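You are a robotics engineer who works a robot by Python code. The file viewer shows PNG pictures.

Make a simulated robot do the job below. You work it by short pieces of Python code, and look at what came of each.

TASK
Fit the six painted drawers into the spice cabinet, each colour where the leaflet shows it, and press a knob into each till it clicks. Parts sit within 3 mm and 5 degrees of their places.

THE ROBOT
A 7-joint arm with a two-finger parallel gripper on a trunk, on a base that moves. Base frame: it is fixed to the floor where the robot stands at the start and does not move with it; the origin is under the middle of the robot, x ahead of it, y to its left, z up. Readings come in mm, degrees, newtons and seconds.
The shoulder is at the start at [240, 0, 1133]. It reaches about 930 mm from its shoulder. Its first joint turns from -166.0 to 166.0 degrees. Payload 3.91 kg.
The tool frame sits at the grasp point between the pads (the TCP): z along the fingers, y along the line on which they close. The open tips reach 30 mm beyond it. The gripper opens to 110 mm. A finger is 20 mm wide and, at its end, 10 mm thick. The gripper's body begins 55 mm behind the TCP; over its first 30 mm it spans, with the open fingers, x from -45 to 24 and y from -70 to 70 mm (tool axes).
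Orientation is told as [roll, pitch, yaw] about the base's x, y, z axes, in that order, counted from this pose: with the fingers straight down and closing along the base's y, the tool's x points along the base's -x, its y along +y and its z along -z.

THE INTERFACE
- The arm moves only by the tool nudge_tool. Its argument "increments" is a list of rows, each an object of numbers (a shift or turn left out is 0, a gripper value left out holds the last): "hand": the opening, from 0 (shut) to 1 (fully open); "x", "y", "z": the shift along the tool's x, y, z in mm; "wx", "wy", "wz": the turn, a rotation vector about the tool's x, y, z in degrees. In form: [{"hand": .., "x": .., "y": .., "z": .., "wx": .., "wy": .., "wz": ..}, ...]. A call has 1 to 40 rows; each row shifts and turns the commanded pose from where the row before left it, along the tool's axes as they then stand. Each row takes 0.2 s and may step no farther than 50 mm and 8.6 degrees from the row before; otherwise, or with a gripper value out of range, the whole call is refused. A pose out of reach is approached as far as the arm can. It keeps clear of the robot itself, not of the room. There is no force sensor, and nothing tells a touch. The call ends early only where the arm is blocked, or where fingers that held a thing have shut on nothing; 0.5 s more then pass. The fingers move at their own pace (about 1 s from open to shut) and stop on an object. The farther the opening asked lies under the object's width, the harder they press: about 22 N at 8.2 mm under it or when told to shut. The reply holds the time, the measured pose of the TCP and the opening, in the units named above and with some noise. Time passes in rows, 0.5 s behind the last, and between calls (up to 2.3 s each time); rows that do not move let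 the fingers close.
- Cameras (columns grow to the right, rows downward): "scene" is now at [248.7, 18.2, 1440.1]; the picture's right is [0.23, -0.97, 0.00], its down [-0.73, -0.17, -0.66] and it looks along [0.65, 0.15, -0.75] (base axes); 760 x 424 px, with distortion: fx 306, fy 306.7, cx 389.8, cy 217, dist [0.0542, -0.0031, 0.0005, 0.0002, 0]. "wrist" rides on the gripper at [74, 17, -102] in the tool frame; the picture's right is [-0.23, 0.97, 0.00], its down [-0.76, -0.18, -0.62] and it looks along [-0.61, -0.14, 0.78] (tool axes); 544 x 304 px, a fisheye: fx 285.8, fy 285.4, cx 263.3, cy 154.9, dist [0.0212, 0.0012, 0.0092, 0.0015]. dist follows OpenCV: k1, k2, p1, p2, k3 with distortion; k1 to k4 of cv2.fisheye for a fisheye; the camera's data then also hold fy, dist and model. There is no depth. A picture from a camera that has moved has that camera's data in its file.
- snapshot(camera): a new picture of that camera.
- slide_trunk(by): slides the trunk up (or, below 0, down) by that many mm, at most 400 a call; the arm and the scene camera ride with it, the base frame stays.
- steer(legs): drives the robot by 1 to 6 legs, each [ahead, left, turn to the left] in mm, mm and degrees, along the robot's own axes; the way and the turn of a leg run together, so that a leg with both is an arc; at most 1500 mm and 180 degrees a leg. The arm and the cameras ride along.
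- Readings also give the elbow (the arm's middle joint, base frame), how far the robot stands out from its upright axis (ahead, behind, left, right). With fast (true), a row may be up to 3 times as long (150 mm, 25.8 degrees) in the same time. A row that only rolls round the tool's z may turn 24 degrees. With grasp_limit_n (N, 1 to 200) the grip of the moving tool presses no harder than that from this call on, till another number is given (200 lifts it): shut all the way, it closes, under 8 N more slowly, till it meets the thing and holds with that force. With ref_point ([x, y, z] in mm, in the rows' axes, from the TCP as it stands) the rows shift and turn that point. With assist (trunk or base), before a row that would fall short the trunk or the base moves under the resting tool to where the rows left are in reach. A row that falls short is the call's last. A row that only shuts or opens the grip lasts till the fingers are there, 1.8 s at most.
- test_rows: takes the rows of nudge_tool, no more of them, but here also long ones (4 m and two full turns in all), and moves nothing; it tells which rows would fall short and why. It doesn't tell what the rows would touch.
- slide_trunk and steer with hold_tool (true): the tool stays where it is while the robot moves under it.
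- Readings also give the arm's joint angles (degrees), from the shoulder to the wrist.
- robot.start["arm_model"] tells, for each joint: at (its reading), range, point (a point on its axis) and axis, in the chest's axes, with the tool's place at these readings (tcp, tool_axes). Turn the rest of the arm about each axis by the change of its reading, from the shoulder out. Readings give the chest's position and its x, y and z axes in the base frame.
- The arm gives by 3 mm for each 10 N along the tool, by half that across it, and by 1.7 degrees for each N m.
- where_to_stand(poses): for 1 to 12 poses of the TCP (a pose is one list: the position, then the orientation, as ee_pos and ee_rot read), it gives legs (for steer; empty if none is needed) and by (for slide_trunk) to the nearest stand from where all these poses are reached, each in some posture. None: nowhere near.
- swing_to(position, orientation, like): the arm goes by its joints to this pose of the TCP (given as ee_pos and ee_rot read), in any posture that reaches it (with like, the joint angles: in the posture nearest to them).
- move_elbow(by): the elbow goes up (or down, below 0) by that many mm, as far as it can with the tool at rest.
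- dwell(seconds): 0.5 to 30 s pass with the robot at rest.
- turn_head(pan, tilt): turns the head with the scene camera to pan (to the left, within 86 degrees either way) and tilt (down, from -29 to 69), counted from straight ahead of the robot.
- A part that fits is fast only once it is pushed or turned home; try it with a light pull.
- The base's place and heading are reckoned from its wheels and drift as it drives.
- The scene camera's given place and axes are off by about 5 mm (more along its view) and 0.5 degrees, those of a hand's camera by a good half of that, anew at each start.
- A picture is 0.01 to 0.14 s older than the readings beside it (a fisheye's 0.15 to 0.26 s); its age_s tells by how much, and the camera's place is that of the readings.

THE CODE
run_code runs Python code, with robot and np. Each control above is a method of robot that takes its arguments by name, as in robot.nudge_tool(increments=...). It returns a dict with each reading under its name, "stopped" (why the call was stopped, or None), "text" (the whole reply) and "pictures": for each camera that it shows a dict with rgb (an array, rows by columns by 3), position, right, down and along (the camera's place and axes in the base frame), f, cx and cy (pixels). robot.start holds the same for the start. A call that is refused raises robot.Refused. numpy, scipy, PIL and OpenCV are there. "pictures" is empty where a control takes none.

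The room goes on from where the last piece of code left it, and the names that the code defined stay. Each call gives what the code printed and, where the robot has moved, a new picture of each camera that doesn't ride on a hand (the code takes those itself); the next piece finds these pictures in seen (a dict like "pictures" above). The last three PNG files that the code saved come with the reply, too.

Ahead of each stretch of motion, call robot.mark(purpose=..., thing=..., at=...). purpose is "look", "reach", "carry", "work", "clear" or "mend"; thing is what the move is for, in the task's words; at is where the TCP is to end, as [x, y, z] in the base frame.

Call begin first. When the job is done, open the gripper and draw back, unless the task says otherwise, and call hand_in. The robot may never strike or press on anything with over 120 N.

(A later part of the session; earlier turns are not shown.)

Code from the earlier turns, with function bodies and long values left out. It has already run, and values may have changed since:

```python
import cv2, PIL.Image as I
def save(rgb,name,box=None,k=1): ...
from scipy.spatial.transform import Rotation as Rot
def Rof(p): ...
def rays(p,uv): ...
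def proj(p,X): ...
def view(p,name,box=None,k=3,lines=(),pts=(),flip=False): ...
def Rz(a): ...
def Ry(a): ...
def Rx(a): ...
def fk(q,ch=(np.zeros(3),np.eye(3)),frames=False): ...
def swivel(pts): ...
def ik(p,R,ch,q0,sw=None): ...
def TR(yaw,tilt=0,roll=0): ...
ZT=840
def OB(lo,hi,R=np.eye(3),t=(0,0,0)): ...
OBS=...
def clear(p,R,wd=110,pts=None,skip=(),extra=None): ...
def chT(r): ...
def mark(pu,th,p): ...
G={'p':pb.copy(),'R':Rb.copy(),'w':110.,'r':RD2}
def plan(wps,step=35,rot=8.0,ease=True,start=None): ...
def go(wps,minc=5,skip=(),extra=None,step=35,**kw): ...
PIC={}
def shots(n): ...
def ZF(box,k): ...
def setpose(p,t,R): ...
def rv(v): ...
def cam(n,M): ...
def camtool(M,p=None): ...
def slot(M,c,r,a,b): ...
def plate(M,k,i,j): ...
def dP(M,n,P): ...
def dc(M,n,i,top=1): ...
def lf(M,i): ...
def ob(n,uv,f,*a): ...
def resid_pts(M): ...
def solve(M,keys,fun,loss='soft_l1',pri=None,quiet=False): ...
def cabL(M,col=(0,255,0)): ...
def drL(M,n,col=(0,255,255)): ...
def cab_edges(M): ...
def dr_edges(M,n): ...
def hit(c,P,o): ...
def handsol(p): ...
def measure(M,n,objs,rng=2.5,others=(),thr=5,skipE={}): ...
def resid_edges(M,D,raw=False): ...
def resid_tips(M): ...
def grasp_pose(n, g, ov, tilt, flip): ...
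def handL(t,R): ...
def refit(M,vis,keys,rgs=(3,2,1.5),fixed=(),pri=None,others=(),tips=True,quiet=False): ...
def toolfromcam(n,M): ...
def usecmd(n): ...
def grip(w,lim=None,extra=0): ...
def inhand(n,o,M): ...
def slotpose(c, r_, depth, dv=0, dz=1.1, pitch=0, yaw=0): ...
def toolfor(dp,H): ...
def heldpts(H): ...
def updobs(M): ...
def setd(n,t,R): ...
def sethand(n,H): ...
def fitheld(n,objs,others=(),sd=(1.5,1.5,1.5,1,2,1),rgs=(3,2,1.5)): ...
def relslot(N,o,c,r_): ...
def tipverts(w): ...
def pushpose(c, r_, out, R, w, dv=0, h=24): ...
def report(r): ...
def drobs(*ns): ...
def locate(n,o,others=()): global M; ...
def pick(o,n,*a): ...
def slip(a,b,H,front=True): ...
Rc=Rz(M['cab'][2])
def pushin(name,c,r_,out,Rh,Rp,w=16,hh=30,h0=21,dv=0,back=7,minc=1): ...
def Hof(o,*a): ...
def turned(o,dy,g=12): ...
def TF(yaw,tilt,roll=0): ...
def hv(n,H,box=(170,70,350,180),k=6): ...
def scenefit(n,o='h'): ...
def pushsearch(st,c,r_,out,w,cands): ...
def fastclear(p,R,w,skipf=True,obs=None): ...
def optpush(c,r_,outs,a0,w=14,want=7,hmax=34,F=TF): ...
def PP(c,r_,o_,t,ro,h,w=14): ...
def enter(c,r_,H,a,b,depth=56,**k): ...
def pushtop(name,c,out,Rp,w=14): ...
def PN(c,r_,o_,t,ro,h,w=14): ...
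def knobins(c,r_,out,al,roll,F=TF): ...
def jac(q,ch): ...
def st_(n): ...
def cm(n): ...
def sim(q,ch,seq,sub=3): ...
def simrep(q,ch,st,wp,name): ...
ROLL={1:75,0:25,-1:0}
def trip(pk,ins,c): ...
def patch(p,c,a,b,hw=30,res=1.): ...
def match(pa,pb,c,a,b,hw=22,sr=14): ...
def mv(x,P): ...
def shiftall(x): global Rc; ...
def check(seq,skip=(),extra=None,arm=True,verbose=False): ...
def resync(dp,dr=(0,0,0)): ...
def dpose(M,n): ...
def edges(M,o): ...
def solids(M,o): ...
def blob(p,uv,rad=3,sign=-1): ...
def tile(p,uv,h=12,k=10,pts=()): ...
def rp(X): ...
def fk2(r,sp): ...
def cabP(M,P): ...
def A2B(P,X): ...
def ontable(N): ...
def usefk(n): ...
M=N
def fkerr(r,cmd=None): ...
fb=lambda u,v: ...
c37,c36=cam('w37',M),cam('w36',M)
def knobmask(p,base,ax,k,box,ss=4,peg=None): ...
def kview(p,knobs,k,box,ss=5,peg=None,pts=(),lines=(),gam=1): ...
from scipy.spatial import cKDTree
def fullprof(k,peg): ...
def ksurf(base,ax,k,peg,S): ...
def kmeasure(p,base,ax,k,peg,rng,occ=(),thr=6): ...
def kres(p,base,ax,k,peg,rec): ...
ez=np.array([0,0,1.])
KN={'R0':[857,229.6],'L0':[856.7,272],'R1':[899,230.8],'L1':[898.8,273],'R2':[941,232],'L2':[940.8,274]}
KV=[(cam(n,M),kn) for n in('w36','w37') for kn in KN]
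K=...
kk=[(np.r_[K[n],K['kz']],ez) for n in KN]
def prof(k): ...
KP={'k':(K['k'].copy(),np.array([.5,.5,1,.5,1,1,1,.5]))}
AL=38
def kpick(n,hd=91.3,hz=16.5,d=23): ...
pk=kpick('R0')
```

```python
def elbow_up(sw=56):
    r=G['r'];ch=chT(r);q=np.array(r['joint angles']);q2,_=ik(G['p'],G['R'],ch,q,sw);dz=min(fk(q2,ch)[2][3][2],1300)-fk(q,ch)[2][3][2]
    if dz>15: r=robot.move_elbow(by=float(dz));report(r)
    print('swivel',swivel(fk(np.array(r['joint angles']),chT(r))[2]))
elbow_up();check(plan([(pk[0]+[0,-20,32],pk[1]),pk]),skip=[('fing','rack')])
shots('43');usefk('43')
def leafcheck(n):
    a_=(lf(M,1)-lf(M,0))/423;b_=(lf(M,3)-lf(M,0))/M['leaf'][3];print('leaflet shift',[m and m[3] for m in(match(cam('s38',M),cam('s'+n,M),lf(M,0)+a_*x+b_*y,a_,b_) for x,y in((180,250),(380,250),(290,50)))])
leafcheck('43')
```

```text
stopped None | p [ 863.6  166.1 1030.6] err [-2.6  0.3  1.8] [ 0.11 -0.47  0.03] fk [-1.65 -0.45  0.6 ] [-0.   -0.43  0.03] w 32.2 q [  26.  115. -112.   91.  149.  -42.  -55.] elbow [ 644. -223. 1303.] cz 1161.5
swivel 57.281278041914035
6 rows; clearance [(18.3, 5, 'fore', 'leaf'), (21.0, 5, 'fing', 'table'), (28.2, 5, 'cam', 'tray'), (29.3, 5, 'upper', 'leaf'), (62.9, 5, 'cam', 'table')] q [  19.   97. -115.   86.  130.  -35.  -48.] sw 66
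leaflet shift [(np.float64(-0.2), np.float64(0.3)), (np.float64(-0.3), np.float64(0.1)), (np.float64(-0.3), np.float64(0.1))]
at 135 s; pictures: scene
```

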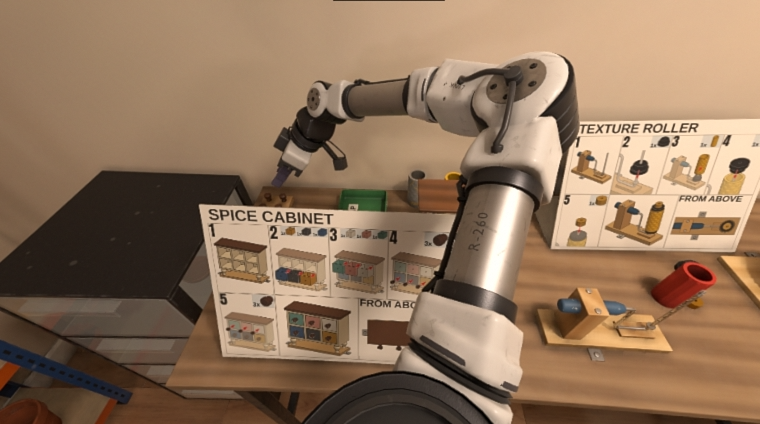

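```python
resync(np.array([-.8,-.2,.5]),[0,-.2,.05])
go([(pk[0]+[0,-22,22],pk[1])],minc=10);shots('44');usefk('44')
KV=[(n,kn) for n in('w36','w37','w44') for kn in KN];X={**M,**K}
for rg in(3,2,1.5):
    RE=[kmeasure(cam(p,X),np.r_[X[n],X['kz']],ez,X['k'],None,rg,handsol(PIC[p])+[OB((-10,-10,0),(10,10,23),t=np.r_[X[m],X['kz']]) for m in KN if m!=n]) for p,n in KV]
    def f(X):
        C={p:cam(p,X) for p in('w36','w37','w44')};return np.concatenate([kres(C[p],np.r_[X[n],X['kz']],ez,X['k'],None,rc) for (p,n),rc in zip(KV,RE) if len(rc)])
    X=solve(X,list(K)+['ew36','ew37','ew44'],f,'c',pri=KP,quiet=rg>1.5)
K={k:X[k] for k in K};kk=[(np.r_[K[n],K['kz']],ez) for n in KN]
save(kview(cam('w44',X),kk,K['k'],(120,30,400,190),5),'a.png');view(PIC['w44'],'b.png',(120,30,400,190),5,flip=True);
```

```text
5 rows; clearance [(26.9, 4, 'fing', 'rack'), (28.2, 4, 'fore', 'leaf'), (43.0, 4, 'fing', 'table'), (45.5, 4, 'upper', 'leaf'), (49.9, 4, 'cam', 'tray')] q [  22.  100. -113.   89.  131.  -37.  -48.] sw 66
stopped None | p [858.8 193.5 911.9] err [ 0.6 -0.3 -0.9] [ 0.1  0.  -0.1] fk [ 0.53 -0.41  0.8 ] [0.06 0.04 0.07] w 32.2 q [  22.  100. -114.   89.  132.  -36.  -49.] elbow [ 674. -212. 1210.] cz 1162.0
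rms 0.62 852
  k [ 6.9   4.89  7.17  9.37 11.47 19.44 23.88  9.01] +- [0.04 0.07 0.16 0.05 0.13 0.12 0.13 0.06]
  kz [859.28] +- [0.67]
  R0 [856.32 228.52] +- [0.47 0.6 ]
  L0 [855.38 269.87] +- [0.49 0.78]
  R1 [897.5 229.3] +- [0.63 0.62]
  L1 [896.61 270.69] +- [0.64 0.8 ]
  R2 [938.54 230.19] +- [0.82 0.67]
  L2 [937.79 271.41] +- [0.83 0.82]
  ew36 [ 0.08 -0.34  0.15  0.02 -0.08  0.07] +- [0.36 0.37 0.39 0.08 0.08 0.08]
  ew37 [-0.02  0.77 -0.3   0.06 -0.07 -0.02] +- [0.34 0.35 0.33 0.07 0.08 0.07]
  ew44 [ 0.05 -0.45  0.07 -0.05  0.07 -0.34] +- [0.42 0.39 0.37 0.08 0.09 0.06]
at 136 s; pictures: scene, a.png, b.png
```

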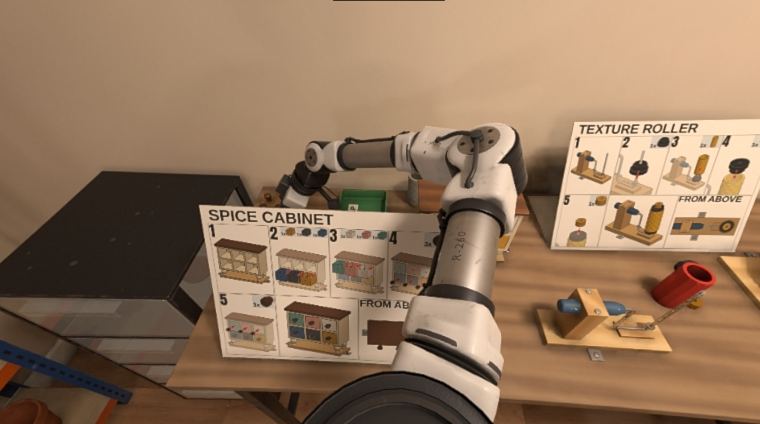

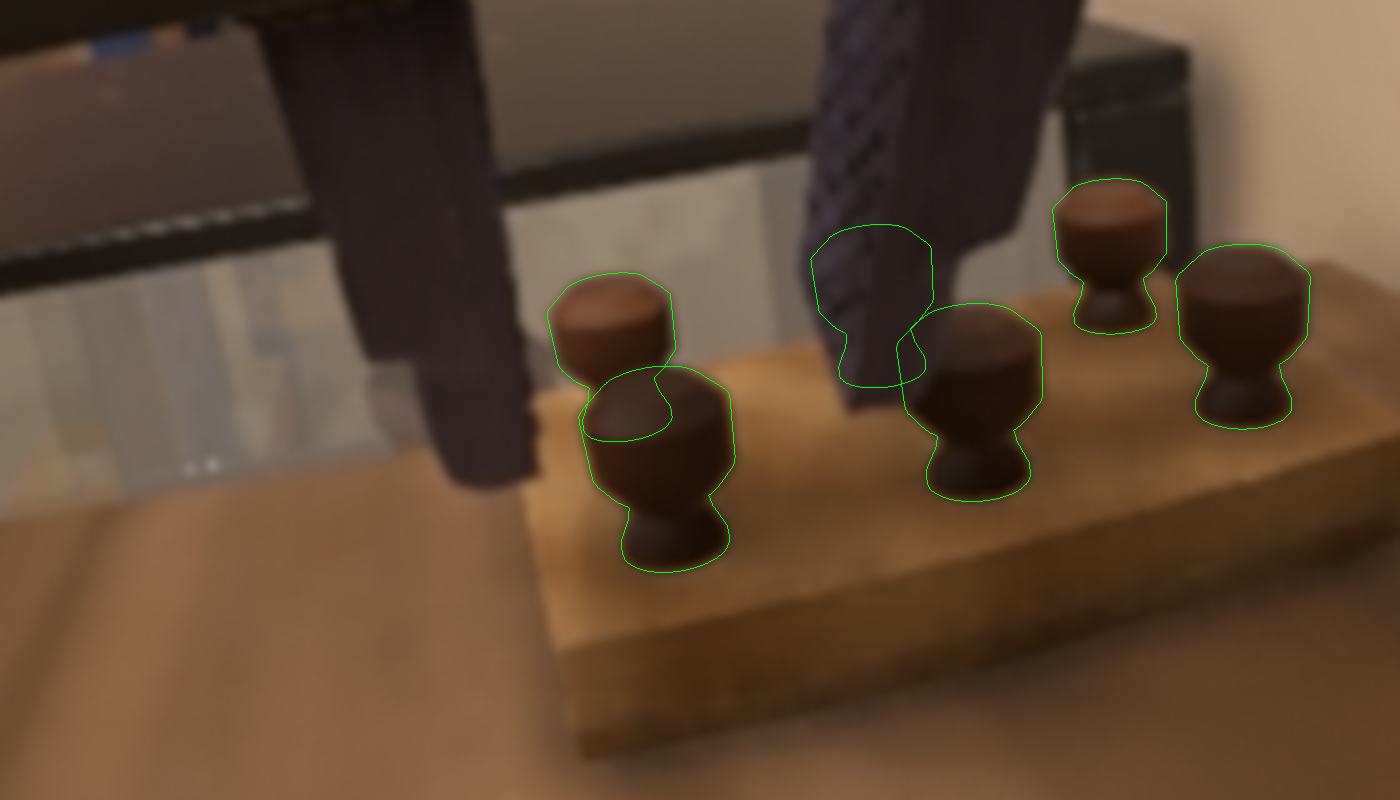

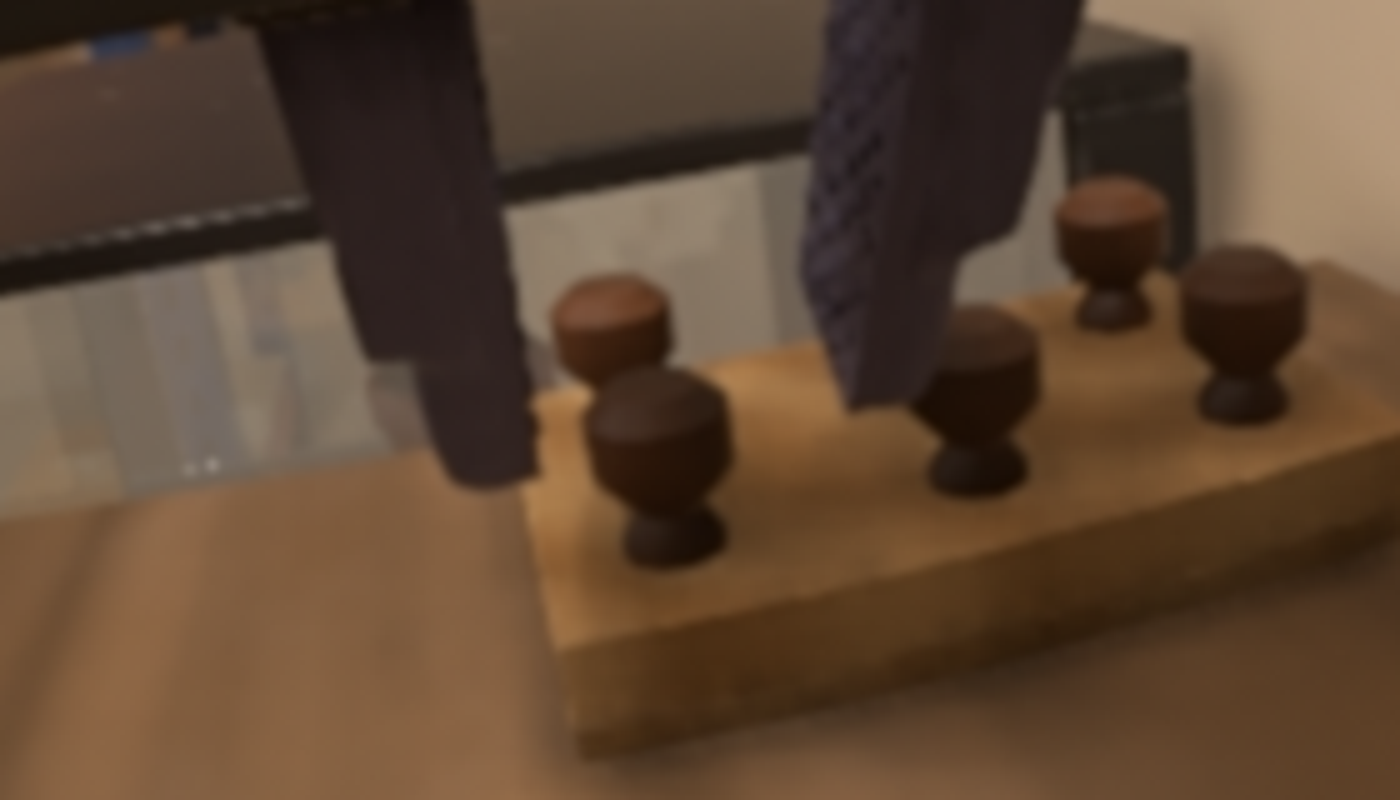

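```python
Kold={'R0':[857.84,230.03],'L0':[856.87,272.18],'R1':[899.8,230.97],'L1':[898.81,273.03],'R2':[941.8,231.9],'L2':[941.04,273.93],'kz':[856.5]}
for n in Kold: K[n]=.6*K[n]+.4*np.array(Kold[n])
pk=kpick('R0');go([(pk[0]-[.3,-.3,.5],pk[1])],minc=3,step=14);shots('45');usefk('45');grip(0);shots('46');usefk('46')
kk=[(np.r_[K[n],K['kz']],ez) for n in KN]
save(np.vstack([kview(cam(n,M),kk,K['k'],(120,70,400,190),5) for n in('w45','w46')]),'a.png')
```

```text
4 rows; clearance [(6.0, 3, 'fing', 'rack'), (20.6, 3, 'fore', 'leaf'), (22.5, 3, 'fing', 'table'), (29.6, 3, 'cam', 'tray'), (32.7, 3, 'upper', 'leaf')] q [  19.   98. -115.   86.  131.  -34.  -48.] sw 66
stopped None | p [857.2 214.6 892.8] err [ 0.2 -0.7  0.5] [ 0.1   0.08 -0.04] fk [ 0.83 -0.57  0.32] [0.01 0.1  0.14] w 32.2 q [  19.   97. -115.   86.  130.  -35.  -48.] elbow [ 680. -192. 1194.] cz 1162.0
stopped None | p [857.3 214.4 892.8] err [ 0.3 -0.9  0.5] [ 0.1   0.08 -0.04] fk [ 0.83 -0.57  0.32] [0.01 0.1  0.14] w 17.8 q [  19.   97. -115.   86.  130.  -35.  -48.] elbow [ 680. -192. 1194.] cz 1162.0
at 138 s; pictures: scene, a.png
```

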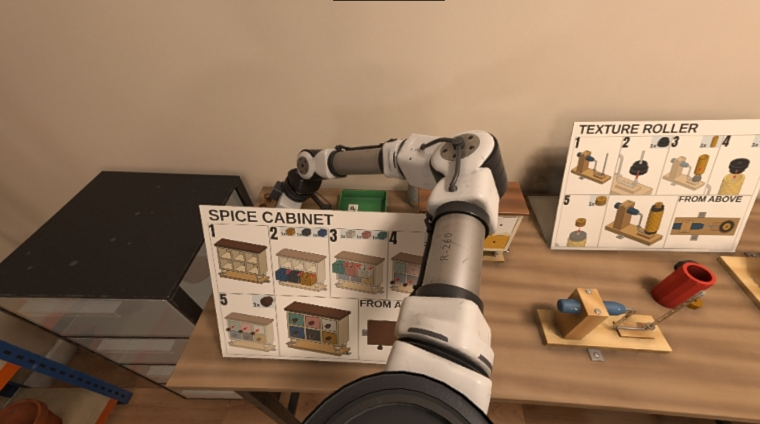

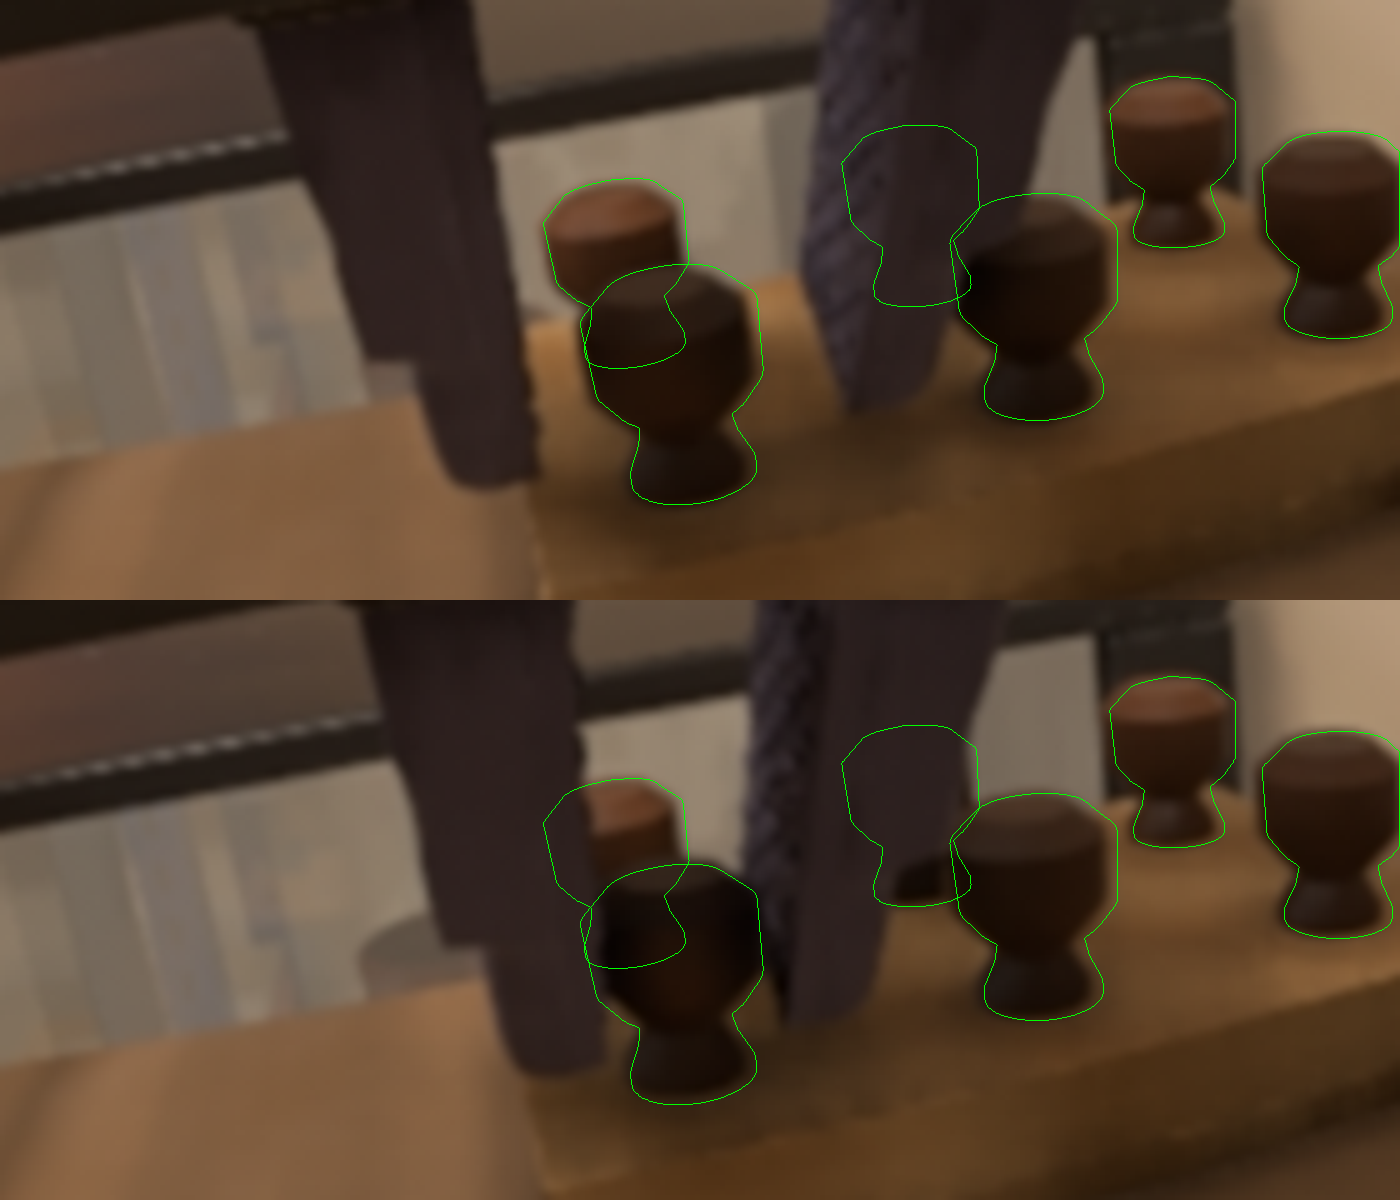

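```python
KV=[(n,kn) for n in('w36','w37','w44','w45') for kn in KN];X={**X,**K}
for rg in(3,1.5):
    RE=[kmeasure(cam(p,X),np.r_[X[n],X['kz']],ez,X['k'],None,rg,handsol(PIC[p])+[OB((-10,-10,0),(10,10,23),t=np.r_[X[m],X['kz']]) for m in KN if m!=n]) for p,n in KV]
    def f(X):
        C={p:cam(p,X) for p in('w36','w37','w44','w45')};return np.concatenate([kres(C[p],np.r_[X[n],X['kz']],ez,X['k'],None,rc) for (p,n),rc in zip(KV,RE) if len(rc)])
    X=solve(X,list(K)+['ew36','ew37','ew44','ew45'],f,'c',pri=KP,quiet=rg>1.5)
K={k:X[k] for k in K};t,R=toolfromcam('w45',X);KH=(R.T@(np.r_[K['R0'],K['kz']]-t),R.T@ez);print(KH);KH[0][1]=0
def holepos(c,r_,X=None): X=X or M;return slot(X,c,r_,0,0)+[0,0,24]
def kins(c,r_,out,KH,roll=None,d=(0,0)):
    al=np.degrees(np.arctan2(-KH[1][0],-KH[1][2]));R=Rc@TF(0,90-al,ROLL[c] if roll is None else roll);return holepos(c,r_)+Rc@[-out,*d]-R@KH[0],R
def kpts(KH): return np.array([KH[0]+KH[1]*h for h in(-17,-8,0)])
def carry(c,r_,out):
    pk=(G['p'],G['R']);ins=kins(c,r_,out,KH)
    return [(pk[0]+[0,0,24],None,None,14),(pk[0]+[0,-8,85],None),((850,70,1055),TR(100,32)),((805,-140,1080),TF(-45,25,10)),((740,-280,1058),TF(-12,35,25 if c>=0 else 5))]+([((722,-250,ins[0][2]+25),TF(0,48,55))] if c==1 else [])+[(ins[0]+[-6,-4,10],ins[1]),(*ins,None,12)]
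mark('carry','knob',kins(-1,0,0,KH)[0])
go(carry(-1,0,26),minc=8,extra=kpts(KH),skip=[('held','rack'),('held','table'),('fing','rack')]);shots('47');usefk('47')
def kworld(n,KH,X=None): t,R=toolfromcam('w'+n,X or M);return t+R@KH[0],R@KH[1]
HOL=[(c,r_) for c in(-1,0,1) for r_ in(0,1)]
save(kview(cam('w47',M),[kworld('47',KH)],K['k'],(0,0,544,304),2,lines=cabL(M),pts=[holepos(*h) for h in HOL]),'a.png');view(PIC['w47'],'b.png',(190,40,330,150),8,flip=True);
```

```text
rms 0.64 1155
  k [ 6.91  4.88  7.13  9.38 11.65 19.47 23.99  9.11] +- [0.03 0.05 0.11 0.05 0.11 0.1  0.11 0.05]
  kz [858.74] +- [0.51]
  R0 [856.34 228.82] +- [0.37 0.54]
  L0 [855.46 270.28] +- [0.38 0.69]
  R1 [897.59 229.59] +- [0.49 0.55]
  L1 [896.78 271.1 ] +- [0.5  0.71]
  R2 [938.74 230.49] +- [0.64 0.58]
  L2 [938.01 271.82] +- [0.65 0.73]
  ew36 [ 0.04 -0.55  0.14  0.04 -0.05  0.09] +- [0.34 0.35 0.39 0.08 0.08 0.08]
  ew37 [ 0.14  0.41 -0.26  0.07 -0.08  0.01] +- [0.32 0.31 0.31 0.06 0.08 0.07]
  ew44 [ 0.1  -0.74  0.1  -0.03  0.05 -0.35] +- [0.34 0.33 0.31 0.07 0.08 0.05]
  ew45 [-0.29  0.76 -0.29 -0.    0.03  0.05] +- [0.34 0.33 0.29 0.06 0.08 0.04]
(array([10.11,  1.31, 36.1 ]), array([-0.62,  0.  , -0.79]))
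26 rows; clearance [(4.9, 21, 'held', 'cab'), (7.5, 21, 'held', 'lid'), (19.4, 21, 'fing', 'lid'), (20.9, 18, 'bump', 'leaf'), (21.5, 0, 'fore', 'leaf')] q [ 113.   81. -107.  138.   40.  -41. -139.] sw 92
Traceback (most recent call last):
  File "code84", line 17, in <module>
    go(carry(-1,0,26),minc=8,extra=kpts(KH),skip=[('held','rack'),('held','table'),('fing','rack')]);shots('47');usefk('47')
    ~~^^^^^^^^^^^^^^^^^^^^^^^^^^^^^^^^^^^^^^^^^^^^^^^^^^^^^^^^^^^^^^^^^^^^^^^^^^^^^^^^^^^^^^^^^^^^^^
  File "code14", line 51, in go
    if minc is not None and check(seq,skip,extra)<minc: raise RuntimeError('clearance')
                                                        ^^^^^^^^^^^^^^^^^^^^^^^^^^^^^^^
RuntimeError: clearance
at 138 s; pictures: none, as the robot has not moved
```

```python
def carry(c,r_,out):
    pk=(G['p'],G['R']);ins=kins(c,r_,out,KH)
    return [(pk[0]+[0,0,24],None,None,14),(pk[0]+[0,-8,85],None),((850,70,1055),TR(100,32)),((805,-140,1082),TF(-45,25,10)),((728,-288,1068),TF(-12,35,25 if c>=0 else 5))]+([((718,-255,ins[0][2]+25),TF(0,48,55))] if c==1 else [])+[(ins[0]+[-6,-4,10],ins[1]),(*ins,None,12)]
go(carry(-1,0,26),minc=8,extra=kpts(KH),skip=[('held','rack'),('held','table'),('fing','rack')]);shots('47');usefk('47')
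def kworld(n,KH,X=None): t,R=toolfromcam('w'+n,X or M);return t+R@KH[0],R@KH[1]
HOL=[(c,r_) for c in(-1,0,1) for r_ in(0,1)]
save(kview(cam('w47',M),[kworld('47',KH)],K['k'],(0,0,544,304),2,lines=cabL(M),pts=[holepos(*h) for h in HOL]),'a.png');view(PIC['w47'],'b.png',(190,40,330,150),8,flip=True);
```

```text
26 rows; clearance [(8.9, 21, 'held', 'lid'), (9.0, 25, 'held', 'cab'), (19.8, 18, 'bump', 'leaf'), (21.6, 0, 'fore', 'leaf'), (23.0, 24, 'body', 'handle')] q [ 114.   80. -107.  138.   41.  -41. -140.] sw 93
stopped None | p [ 720.1 -313.2  929.7] err [ 0.1  0.1 -0.8] [ 0.07 -0.27 -0.01] fk [ 0.45 -0.2   0.  ] [ 0.12 -0.19 -0.13] w 17.7 q [ 115.   78. -106.  138.   42.  -43. -143.] elbow [ 221. -441. 1074.] cz 1161.7
at 144 s; pictures: scene, a.png, b.png
```

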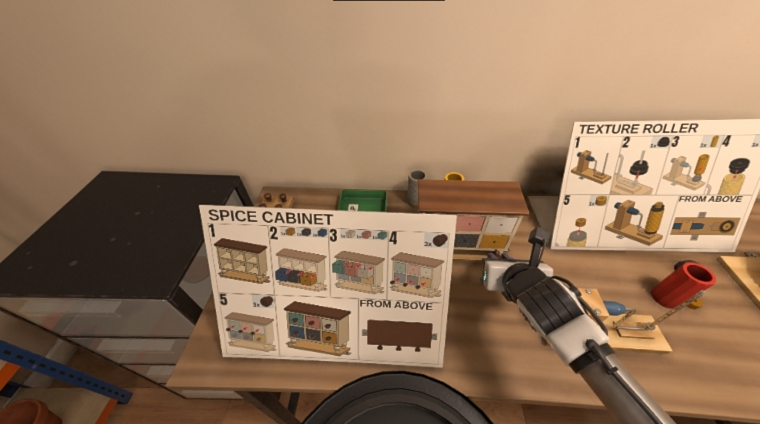

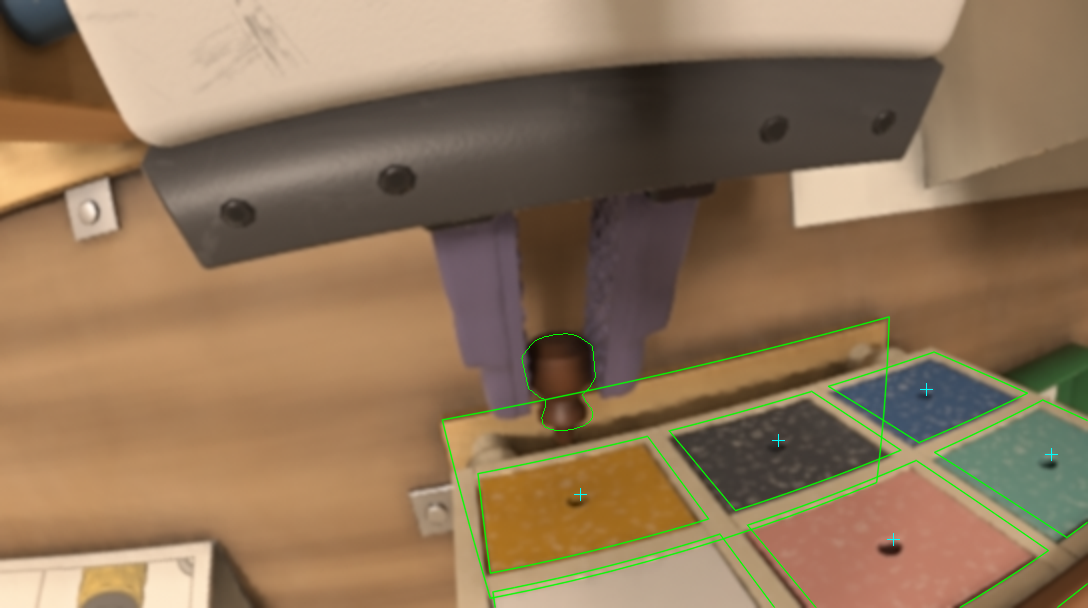

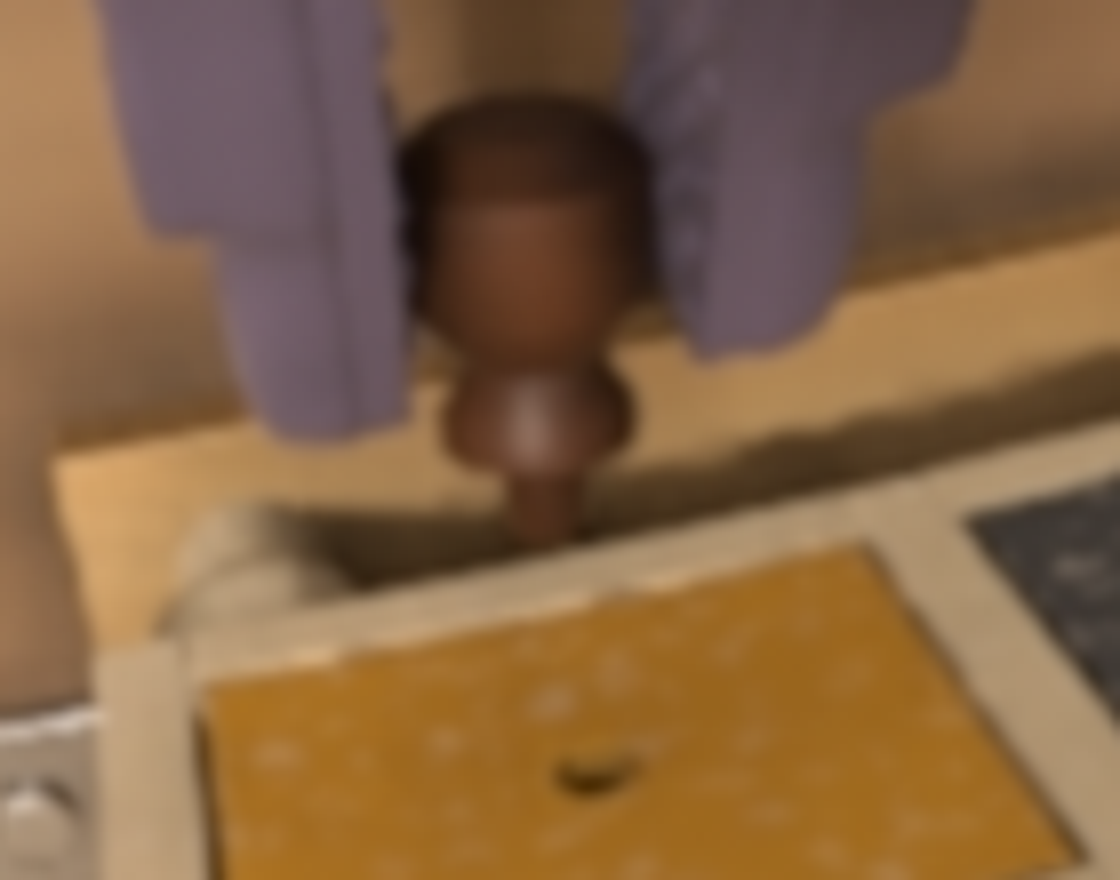

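```python
PEG=np.array([8.5,2.7,2.,1.])
def kax(a): return Ry(a[0])@Rx(a[1])@[0,0,-1.]
def fitknob(n,kh0,sd=(.8,.6,.8,1.5,1.),peg=False):
    p=camtool(M,PIC['w'+n]);q=dict(p);q['tool']=(np.zeros(3),np.eye(3));w_=p['w']/2;occ=[OB((-11,w_-1.2,-55),(11,30,31.5)),OB((-11,-30,-55),(11,-w_+1.2,31.5))]
    X={'kh':kh0.copy(),'peg':PEG.copy()}
    for rg in(3,2,1.2):
        rc=kmeasure(p,X['kh'][:3],kax(X['kh'][3:]),K['k'],X['peg'],rg,occ,5)
        X=solve(X,['kh']+['peg']*peg,lambda Y:kres(p,Y['kh'][:3],kax(Y['kh'][3:]),K['k'],Y['peg'],rc),'c',pri={'kh':(kh0,np.array(sd)),'peg':(PEG,np.array([2,.5,.5,.3]))},quiet=rg>1.2)
    return X
def hcirc(X,c,r_,a): h=X['hp'];return holepos(c,r_,X)+(np.c_[0*a+h[0],h[1]+h[3]*np.cos(a),h[2]+h[3]*np.sin(a)])@Rz(X['cab'][2]).T
def fithole(n,X,c,r_,depth=0.,rad=3.,sr=.3):
    p=cam('w'+n,X);X=dict(X);X['hp']=np.array([depth,0,0,rad]);img=((p['rgb']/255.)**2.2).mean(2).astype('f');a=np.linspace(0,2*np.pi,32,endpoint=False)
    b=blob(p,proj(p,holepos(c,r_,X))[0],5);Rk=Rz(X['cab'][2]);d=Rk.T@rays(p,b)[0];o=Rk.T@(p['position']-holepos(c,r_,X));q=o+d*(depth-o[0])/d[0];X['hp'][1:3]=q[1:]+.7*d[1:]
    for rg in(2.5,1.5):
        U=proj(p,hcirc(X,c,r_,a));tg=proj(p,hcirc(X,c,r_,a+.01))-U;nr=tg[:,::-1]*[1,-1];nr/=np.linalg.norm(nr,axis=1)[:,None];nr*=np.sign(((U-U.mean(0))*nr).sum(1))[:,None]
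        sc=np.arange(-rg-.75,rg+.76,.125);Q=U[:,None]+sc[None,:,None]*nr[:,None];pr=cv2.remap(img,Q[...,0].astype('f'),Q[...,1].astype('f'),cv2.INTER_CUBIC);gr=pr[:,12:]-pr[:,:-12];k=gr.argmax(1)
        E=U+sc[6:-6][k][:,None]*nr;wt=(gr.max(1)/gr.max()).clip(0)**2*4*((k>0)&(k<gr.shape[1]-1))
        X=solve(X,['hp'],lambda Y:((proj(p,hcirc(Y,c,r_,a))-E)*nr).sum(1)*wt,'c',pri={'hp':(np.array([depth,0,0,rad]),np.array([.01,5,5,sr]))},quiet=True)
    return X
def fitcab(n):
    X,D=refit(M,{'w'+n:['cab']},['ew'+n],(5,3,1.5),tips=False,pri={'ew'+n:(np.zeros(6),np.array([1.5,1.5,1.5,.2,.2,.2]))},quiet=True)
    t,R=toolfromcam('w'+n,X);t0,R0_=PIC['w'+n]['fk'];print('vis-fk',t-t0,Rot.from_matrix(R@R0_.T).as_rotvec(degrees=True),'vis-cmd',t-PIC['w'+n]['cmd'][0],len(D[0][2]),np.std(resid_edges(X,D,True)[0]).round(2));return X
def hl(X,c,r_): P=hcirc(X,c,r_,np.linspace(0,2*np.pi,25));return [(P[i],P[i+1],(0,255,255)) for i in range(24)]
X=fitcab('47');Y=fitknob('47',np.r_[KH[0]+[0,.6,0],38.2,0],peg=True)
for h in HOL:
    if h!=(-1,1): print(h,fithole('47',X,*h)['hp'])
X=fithole('47',X,-1,0);KH1=(Y['kh'][:3],kax(Y['kh'][3:]))
save(kview(cam('w47',X),[kworld('47',KH1,X)],K['k'],(170,10,330,150),8,peg=Y['peg'],lines=cabL(X)+hl(X,-1,0)),'a.png');view(cam('w47',X),'b.png',(0,0,330,160),4,cabL(X),flip=True);
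```

```text
vis-fk [-2.27  1.44  1.39] [-0.22  0.1  -0.  ] vis-cmd [-1.82  1.23  1.39] 271 0.55
rms 0.66 67
  kh [ 9.35  1.09 35.19 36.99 -2.52] +- [0.23 0.07 0.35 1.02 0.4 ]
  peg [9.1  2.92 2.23 0.98] +- [0.34 0.1  0.45 0.3 ]
(-1, 0) [0.   0.08 1.44 3.  ]
(0, 0) [0.   0.37 1.45 3.04]
(0, 1) [0.   0.45 1.41 3.07]
(1, 0) [0.   0.15 1.62 2.91]
(1, 1) [ 0.   -0.13  1.37  3.08]
at 144 s; pictures: a.png, b.png
```

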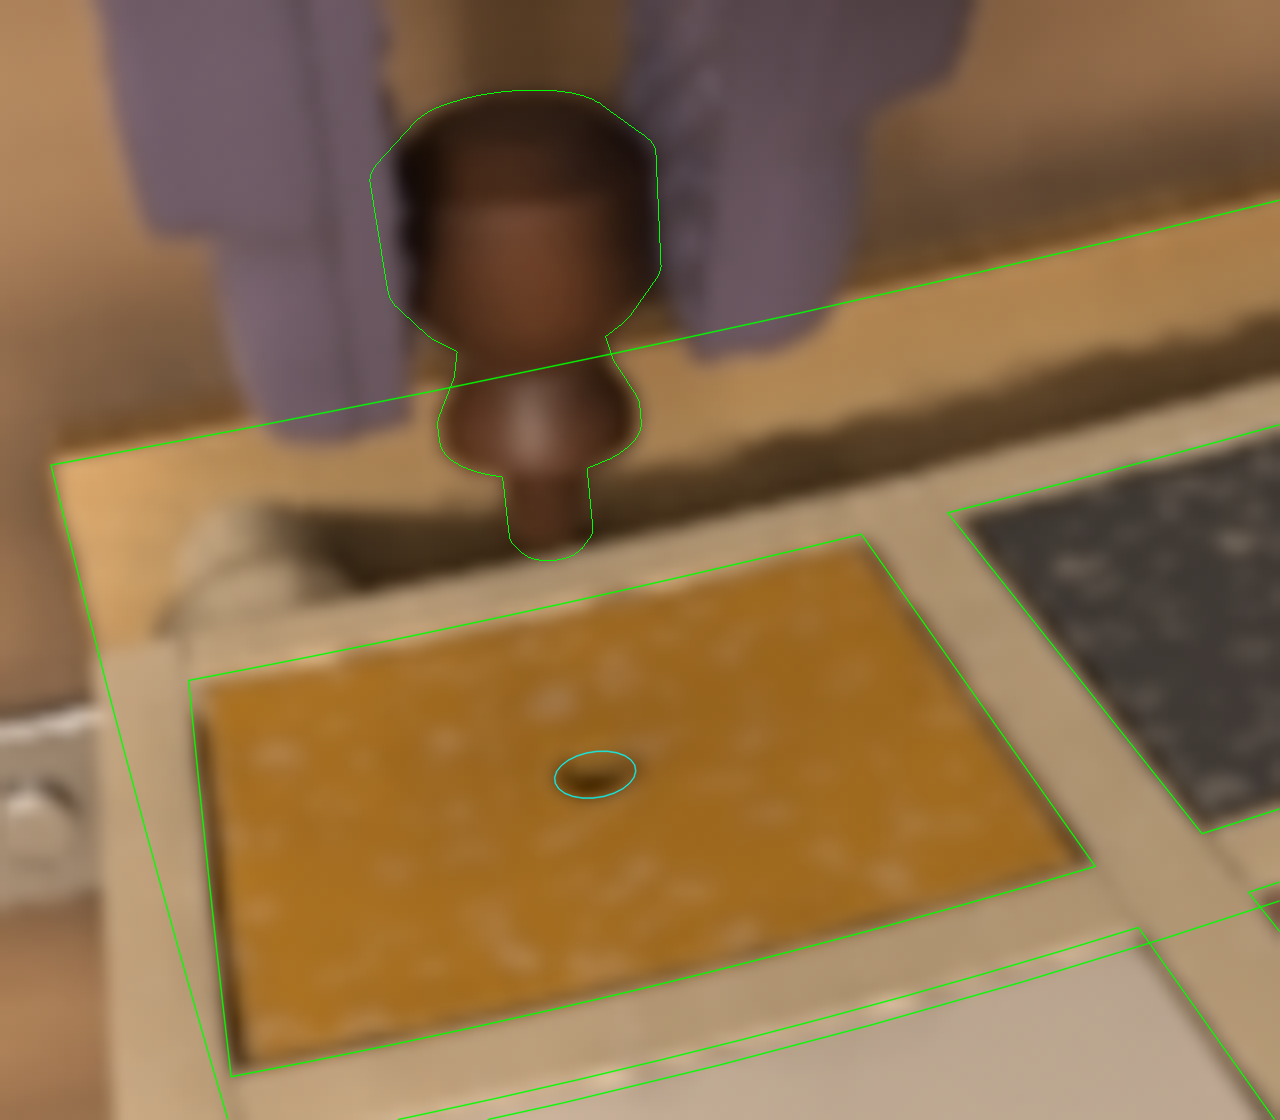

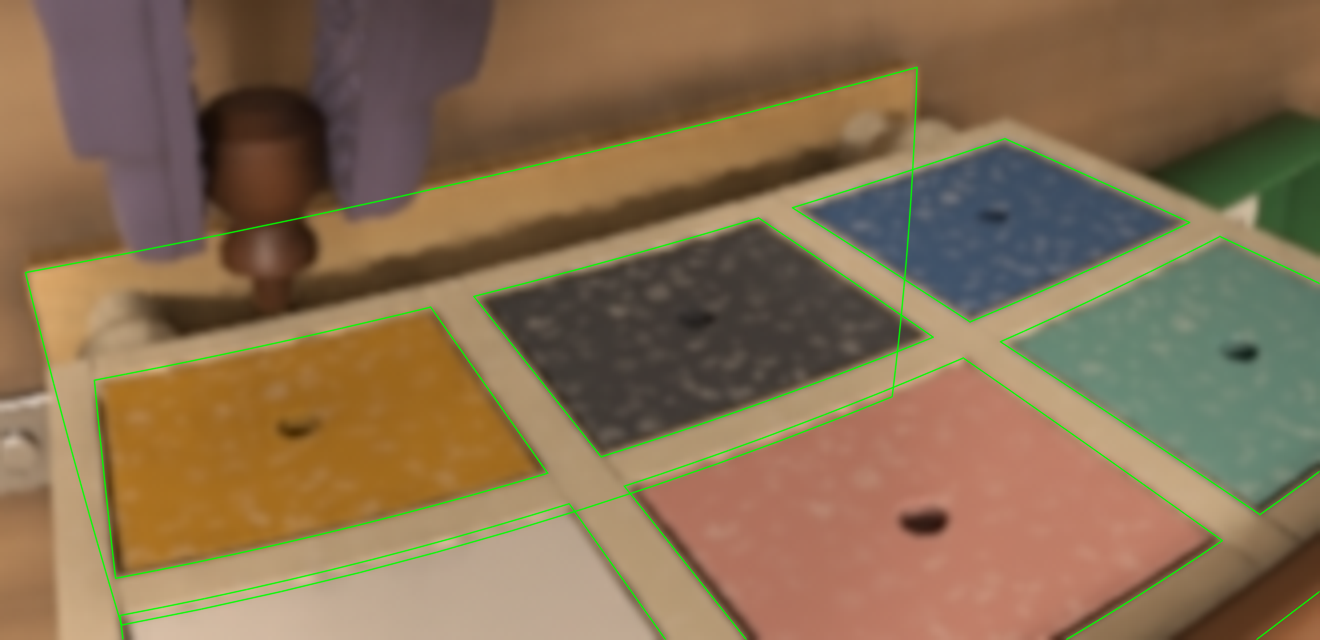

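```python
PEG=np.array([9.,2.9,2.2,1.]);kh=Y['kh'].copy();kh[3]=37.6;kh[4]=-2.2
def holepos(c,r_,X=None): X=X or M;return slot(X,c,r_,0,0)+[0,0,25.4]
def assess(n,c,r_,kh,dep=0.):
    X=fithole(n,fitcab(n),c,r_,dep,3.,.15);t,R=toolfromcam('w'+n,X);ax=R@kax(kh[3:]);foot=t+R@kh[:3];tip=foot-ax*PEG[0]
    hole=holepos(c,r_,X)+Rc@(X['hp'][:3]*[1,.7,.7]);print('hole',X['hp'],'tip-hole',Rc.T@(tip-hole),'foot-hole',Rc.T@(foot-hole),'axis deg',np.degrees((Rc.T@ax)[1:]))
    return dict(X=X,n=n,c=c,r=r_,kh=kh,t=t,R=R,ax=ax,tip=tip,hole=hole,cmd=PIC['w'+n]['cmd'])
def kgoal(A,depth,d=(0,0),turn=1.):
    # commanded pose that puts the peg's tip 'depth' inside the hole
    dR=Rot.from_rotvec(turn*np.cross(A['ax'],-Rc[:,0])).as_matrix();t1=A['hole']+Rc@[depth,*d]-dR@(A['tip']-A['t']);return A['cmd'][0]+t1-A['t'],dR@A['cmd'][1]
def kshow(A,name='a.png'):
    X=A['X'];p=cam('w'+A['n'],X);b=(215,50,305,145);g=.7
    q=dict(p);q['rgb']=(255*(p['rgb']/255.)**g).astype('uint8')
    save(np.hstack([kview(p,[kworld(A['n'],(A['kh'][:3],kax(A['kh'][3:])),X)],K['k'],b,8,peg=PEG,lines=hl(X,A['c'],A['r']),gam=g),view(q,None,b,8,flip=True)]),name)
A=assess('47',-1,0,kh)
go([kgoal(A,-2.5)],minc=5,step=8);shots('48');usefk('48');Y=fitknob('48',kh,peg=True);A=assess('48',-1,0,kh);kshow(A)
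```

```text
vis-fk [-2.27  1.44  1.39] [-0.22  0.1  -0.  ] vis-cmd [-1.82  1.23  1.39] 271 0.55
hole [-0.    0.11 -0.01  3.06] tip-hole [-19.95  -0.32  -0.02] foot-hole [-28.95   0.04   0.04] axis deg [2.27 0.34]
4 rows; clearance [(12.7, 3, 'fing', 'cab'), (25.1, 0, 'body', 'handle'), (50.9, 3, 'body', 'post'), (51.1, 3, 'wr', 'handle'), (56.3, 3, 'bump', 'handle')] q [ 110.   83. -107.  135.   42.  -38. -140.] sw 91
stopped None | p [ 737.9 -313.6  930. ] err [ 0.5  0.6 -0.2] [ 0.14 -0.12 -0.1 ] fk [0.57 1.12 0.15] [ 0.18 -0.24 -0.08] w 17.7 q [ 112.   78. -105.  135.   44.  -40. -144.] elbow [ 242. -451. 1082.] cz 1161.7
rms 0.58 71
  kh [ 9.43  1.09 34.97 36.36 -2.73] +- [0.26 0.07 0.39 1.09 0.38]
  peg [7.82 2.99 2.21 1.15] +- [0.27 0.07 0.27 0.25]
vis-fk [-1.26  0.07  0.55] [-0.16 -0.36 -0.55] vis-cmd [-0.69  1.19  0.7 ] 133 0.46
hole [ 0.   -0.78  5.33  2.85] tip-hole [-1.27  0.16 -4.11] foot-hole [-10.27   0.25  -4.18] axis deg [ 0.57 -0.41]
at 145 s; pictures: scene, a.png
```

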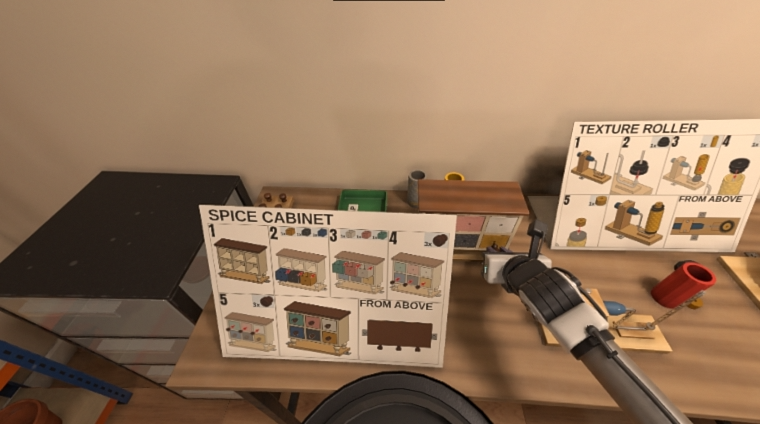

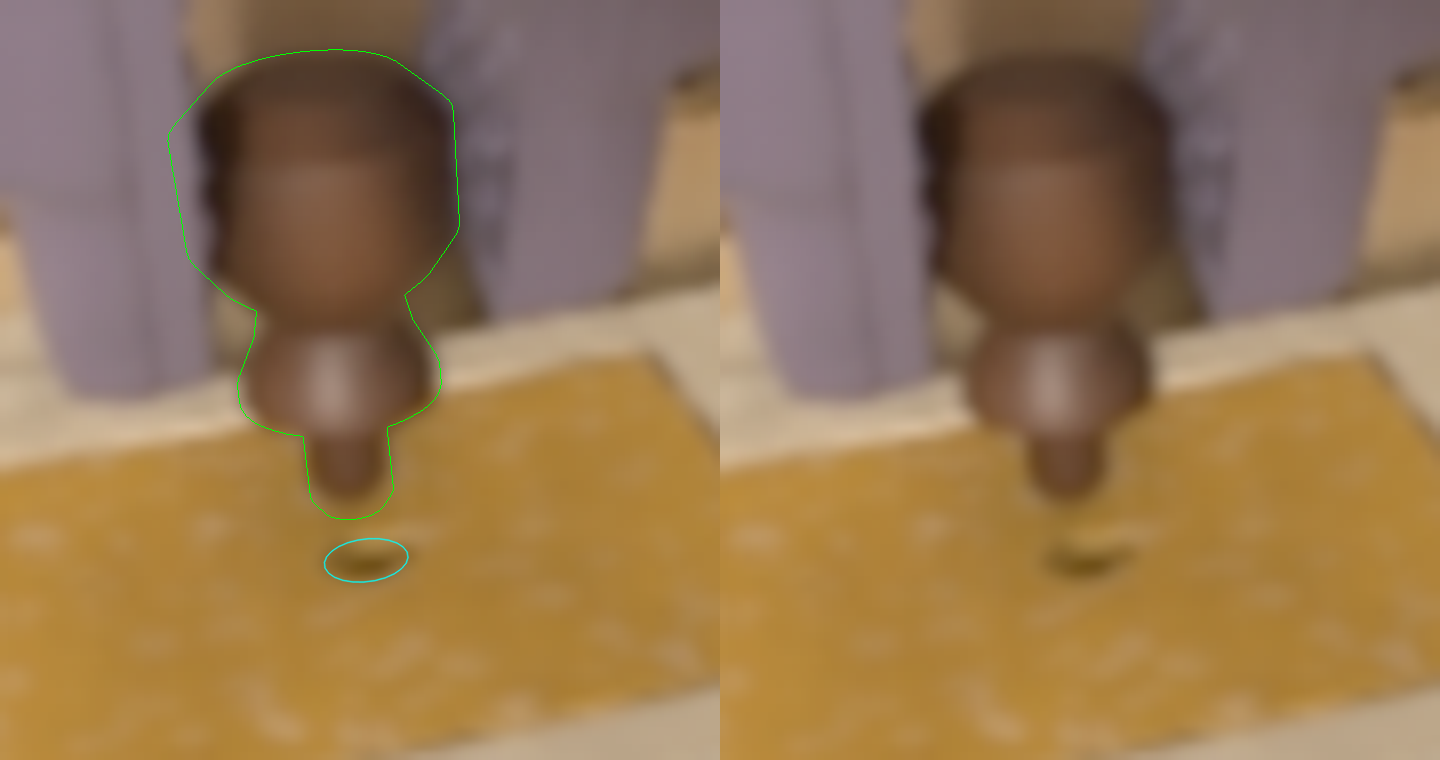

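```python
M['cab']=M['cab']+[2.2,-1.3,0,-1.3];shiftall([0,0,0]);PEG[0]=8.
def fitcab(n):
    best=None
    for off in([0,0,0],[1.5,0,0],[-1.5,0,0]):
        X=dict(M);X['ew'+n]=np.r_[Rof(PIC['w'+n]).T@off,0,0,0]
        X,D=refit(X,{'w'+n:['cab']},['ew'+n],(3,2,1.5),tips=False,pri={'ew'+n:(np.zeros(6),np.array([1.,1.,1.,.15,.15,.15]))},quiet=True)
        sc=np.exp(-resid_edges(X,D,True)[0]**2/.5).sum()
        if best is None or sc>best[0]: best=(sc,X,D)
    sc,X,D=best;t,R=toolfromcam('w'+n,X);t0,R0_=PIC['w'+n]['fk'];print('vis-fk',t-t0,Rot.from_matrix(R@R0_.T).as_rotvec(degrees=True),'vis-cmd',t-PIC['w'+n]['cmd'][0],len(D[0][2]),round(sc));return X
A47=assess('47',-1,0,kh);A=assess('48',-1,0,kh);view(cam('w48',A['X']),'b.png',(0,0,330,180),4,cabL(A['X']),[holepos(*h) for h in HOL],flip=True);
```

```text
vis-fk [-0.11  0.13  0.14] [-0.23  0.12 -0.01] vis-cmd [ 0.34 -0.07  0.14] 271 181
hole [-0.    0.13 -0.01  3.05] tip-hole [-21.    -0.31   0.04] foot-hole [-28.99   0.01   0.08] axis deg [2.28 0.35]
vis-fk [-1.55 -1.42 -0.16] [-0.14  0.45 -0.21] vis-cmd [-0.97 -0.3  -0.01] 263 192
hole [0.   0.05 0.9  2.93] tip-hole [-4.95 -0.29 -1.02] foot-hole [-12.95  -0.26  -0.96] axis deg [0.23 0.4 ]
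at 145 s; pictures: b.png
```

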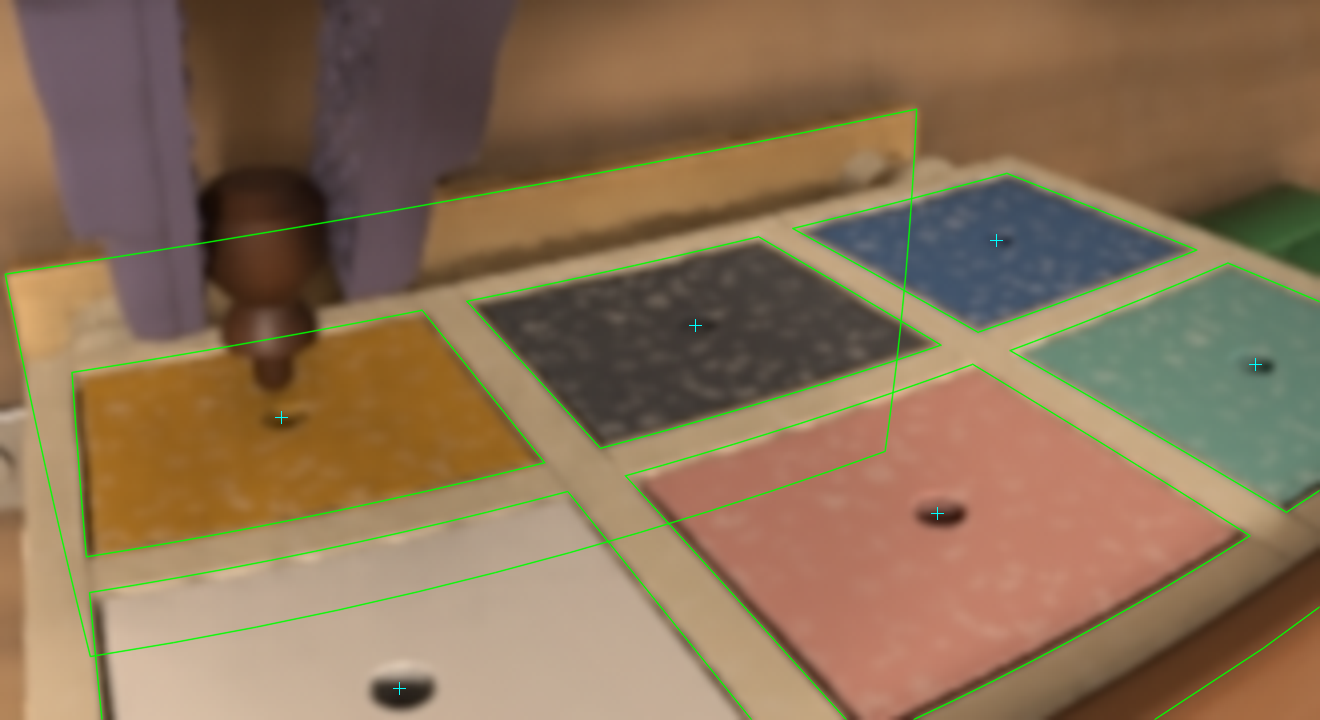

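```python
mark('work','knob',kgoal(A,8)[0])
e0=fkerr(G['r'])[0]
go([(*kgoal(A,-2,(0,-.4),.3),None,3),kgoal(A,3,(0,-.4),.3)],minc=None,step=2.5);shots('49');usefk('49');print('gave',fkerr(G['r'])[0]-e0)
Y=fitknob('49',kh);B=dict(A,n='49',X=dict(fitcab('49'),hp=A['X']['hp']));kshow(B)
```

```text
stopped None | p [ 743.2 -313.5  930.1] err [-2.2  0.4 -0.7] [ 0.19  0.1  -0.19] fk [-2.18 -0.46 -0.48] [ 0.19  0.09 -0.43] w 17.7 q [ 110.   78. -105.  134.   44.  -41. -144.] elbow [ 248. -452. 1079.] cz 1161.7
gave [-2.75 -1.58 -0.63]
rms 0.89 62
  kh [ 9.51  1.07 35.07 35.48 -2.29] +- [0.21 0.07 0.42 0.7  0.38]
vis-fk [-0.63  0.56 -0.03] [-0.14 -0.02  0.01] vis-cmd [-2.81  0.1  -0.51] 269 196
at 146 s; pictures: scene, a.png
```

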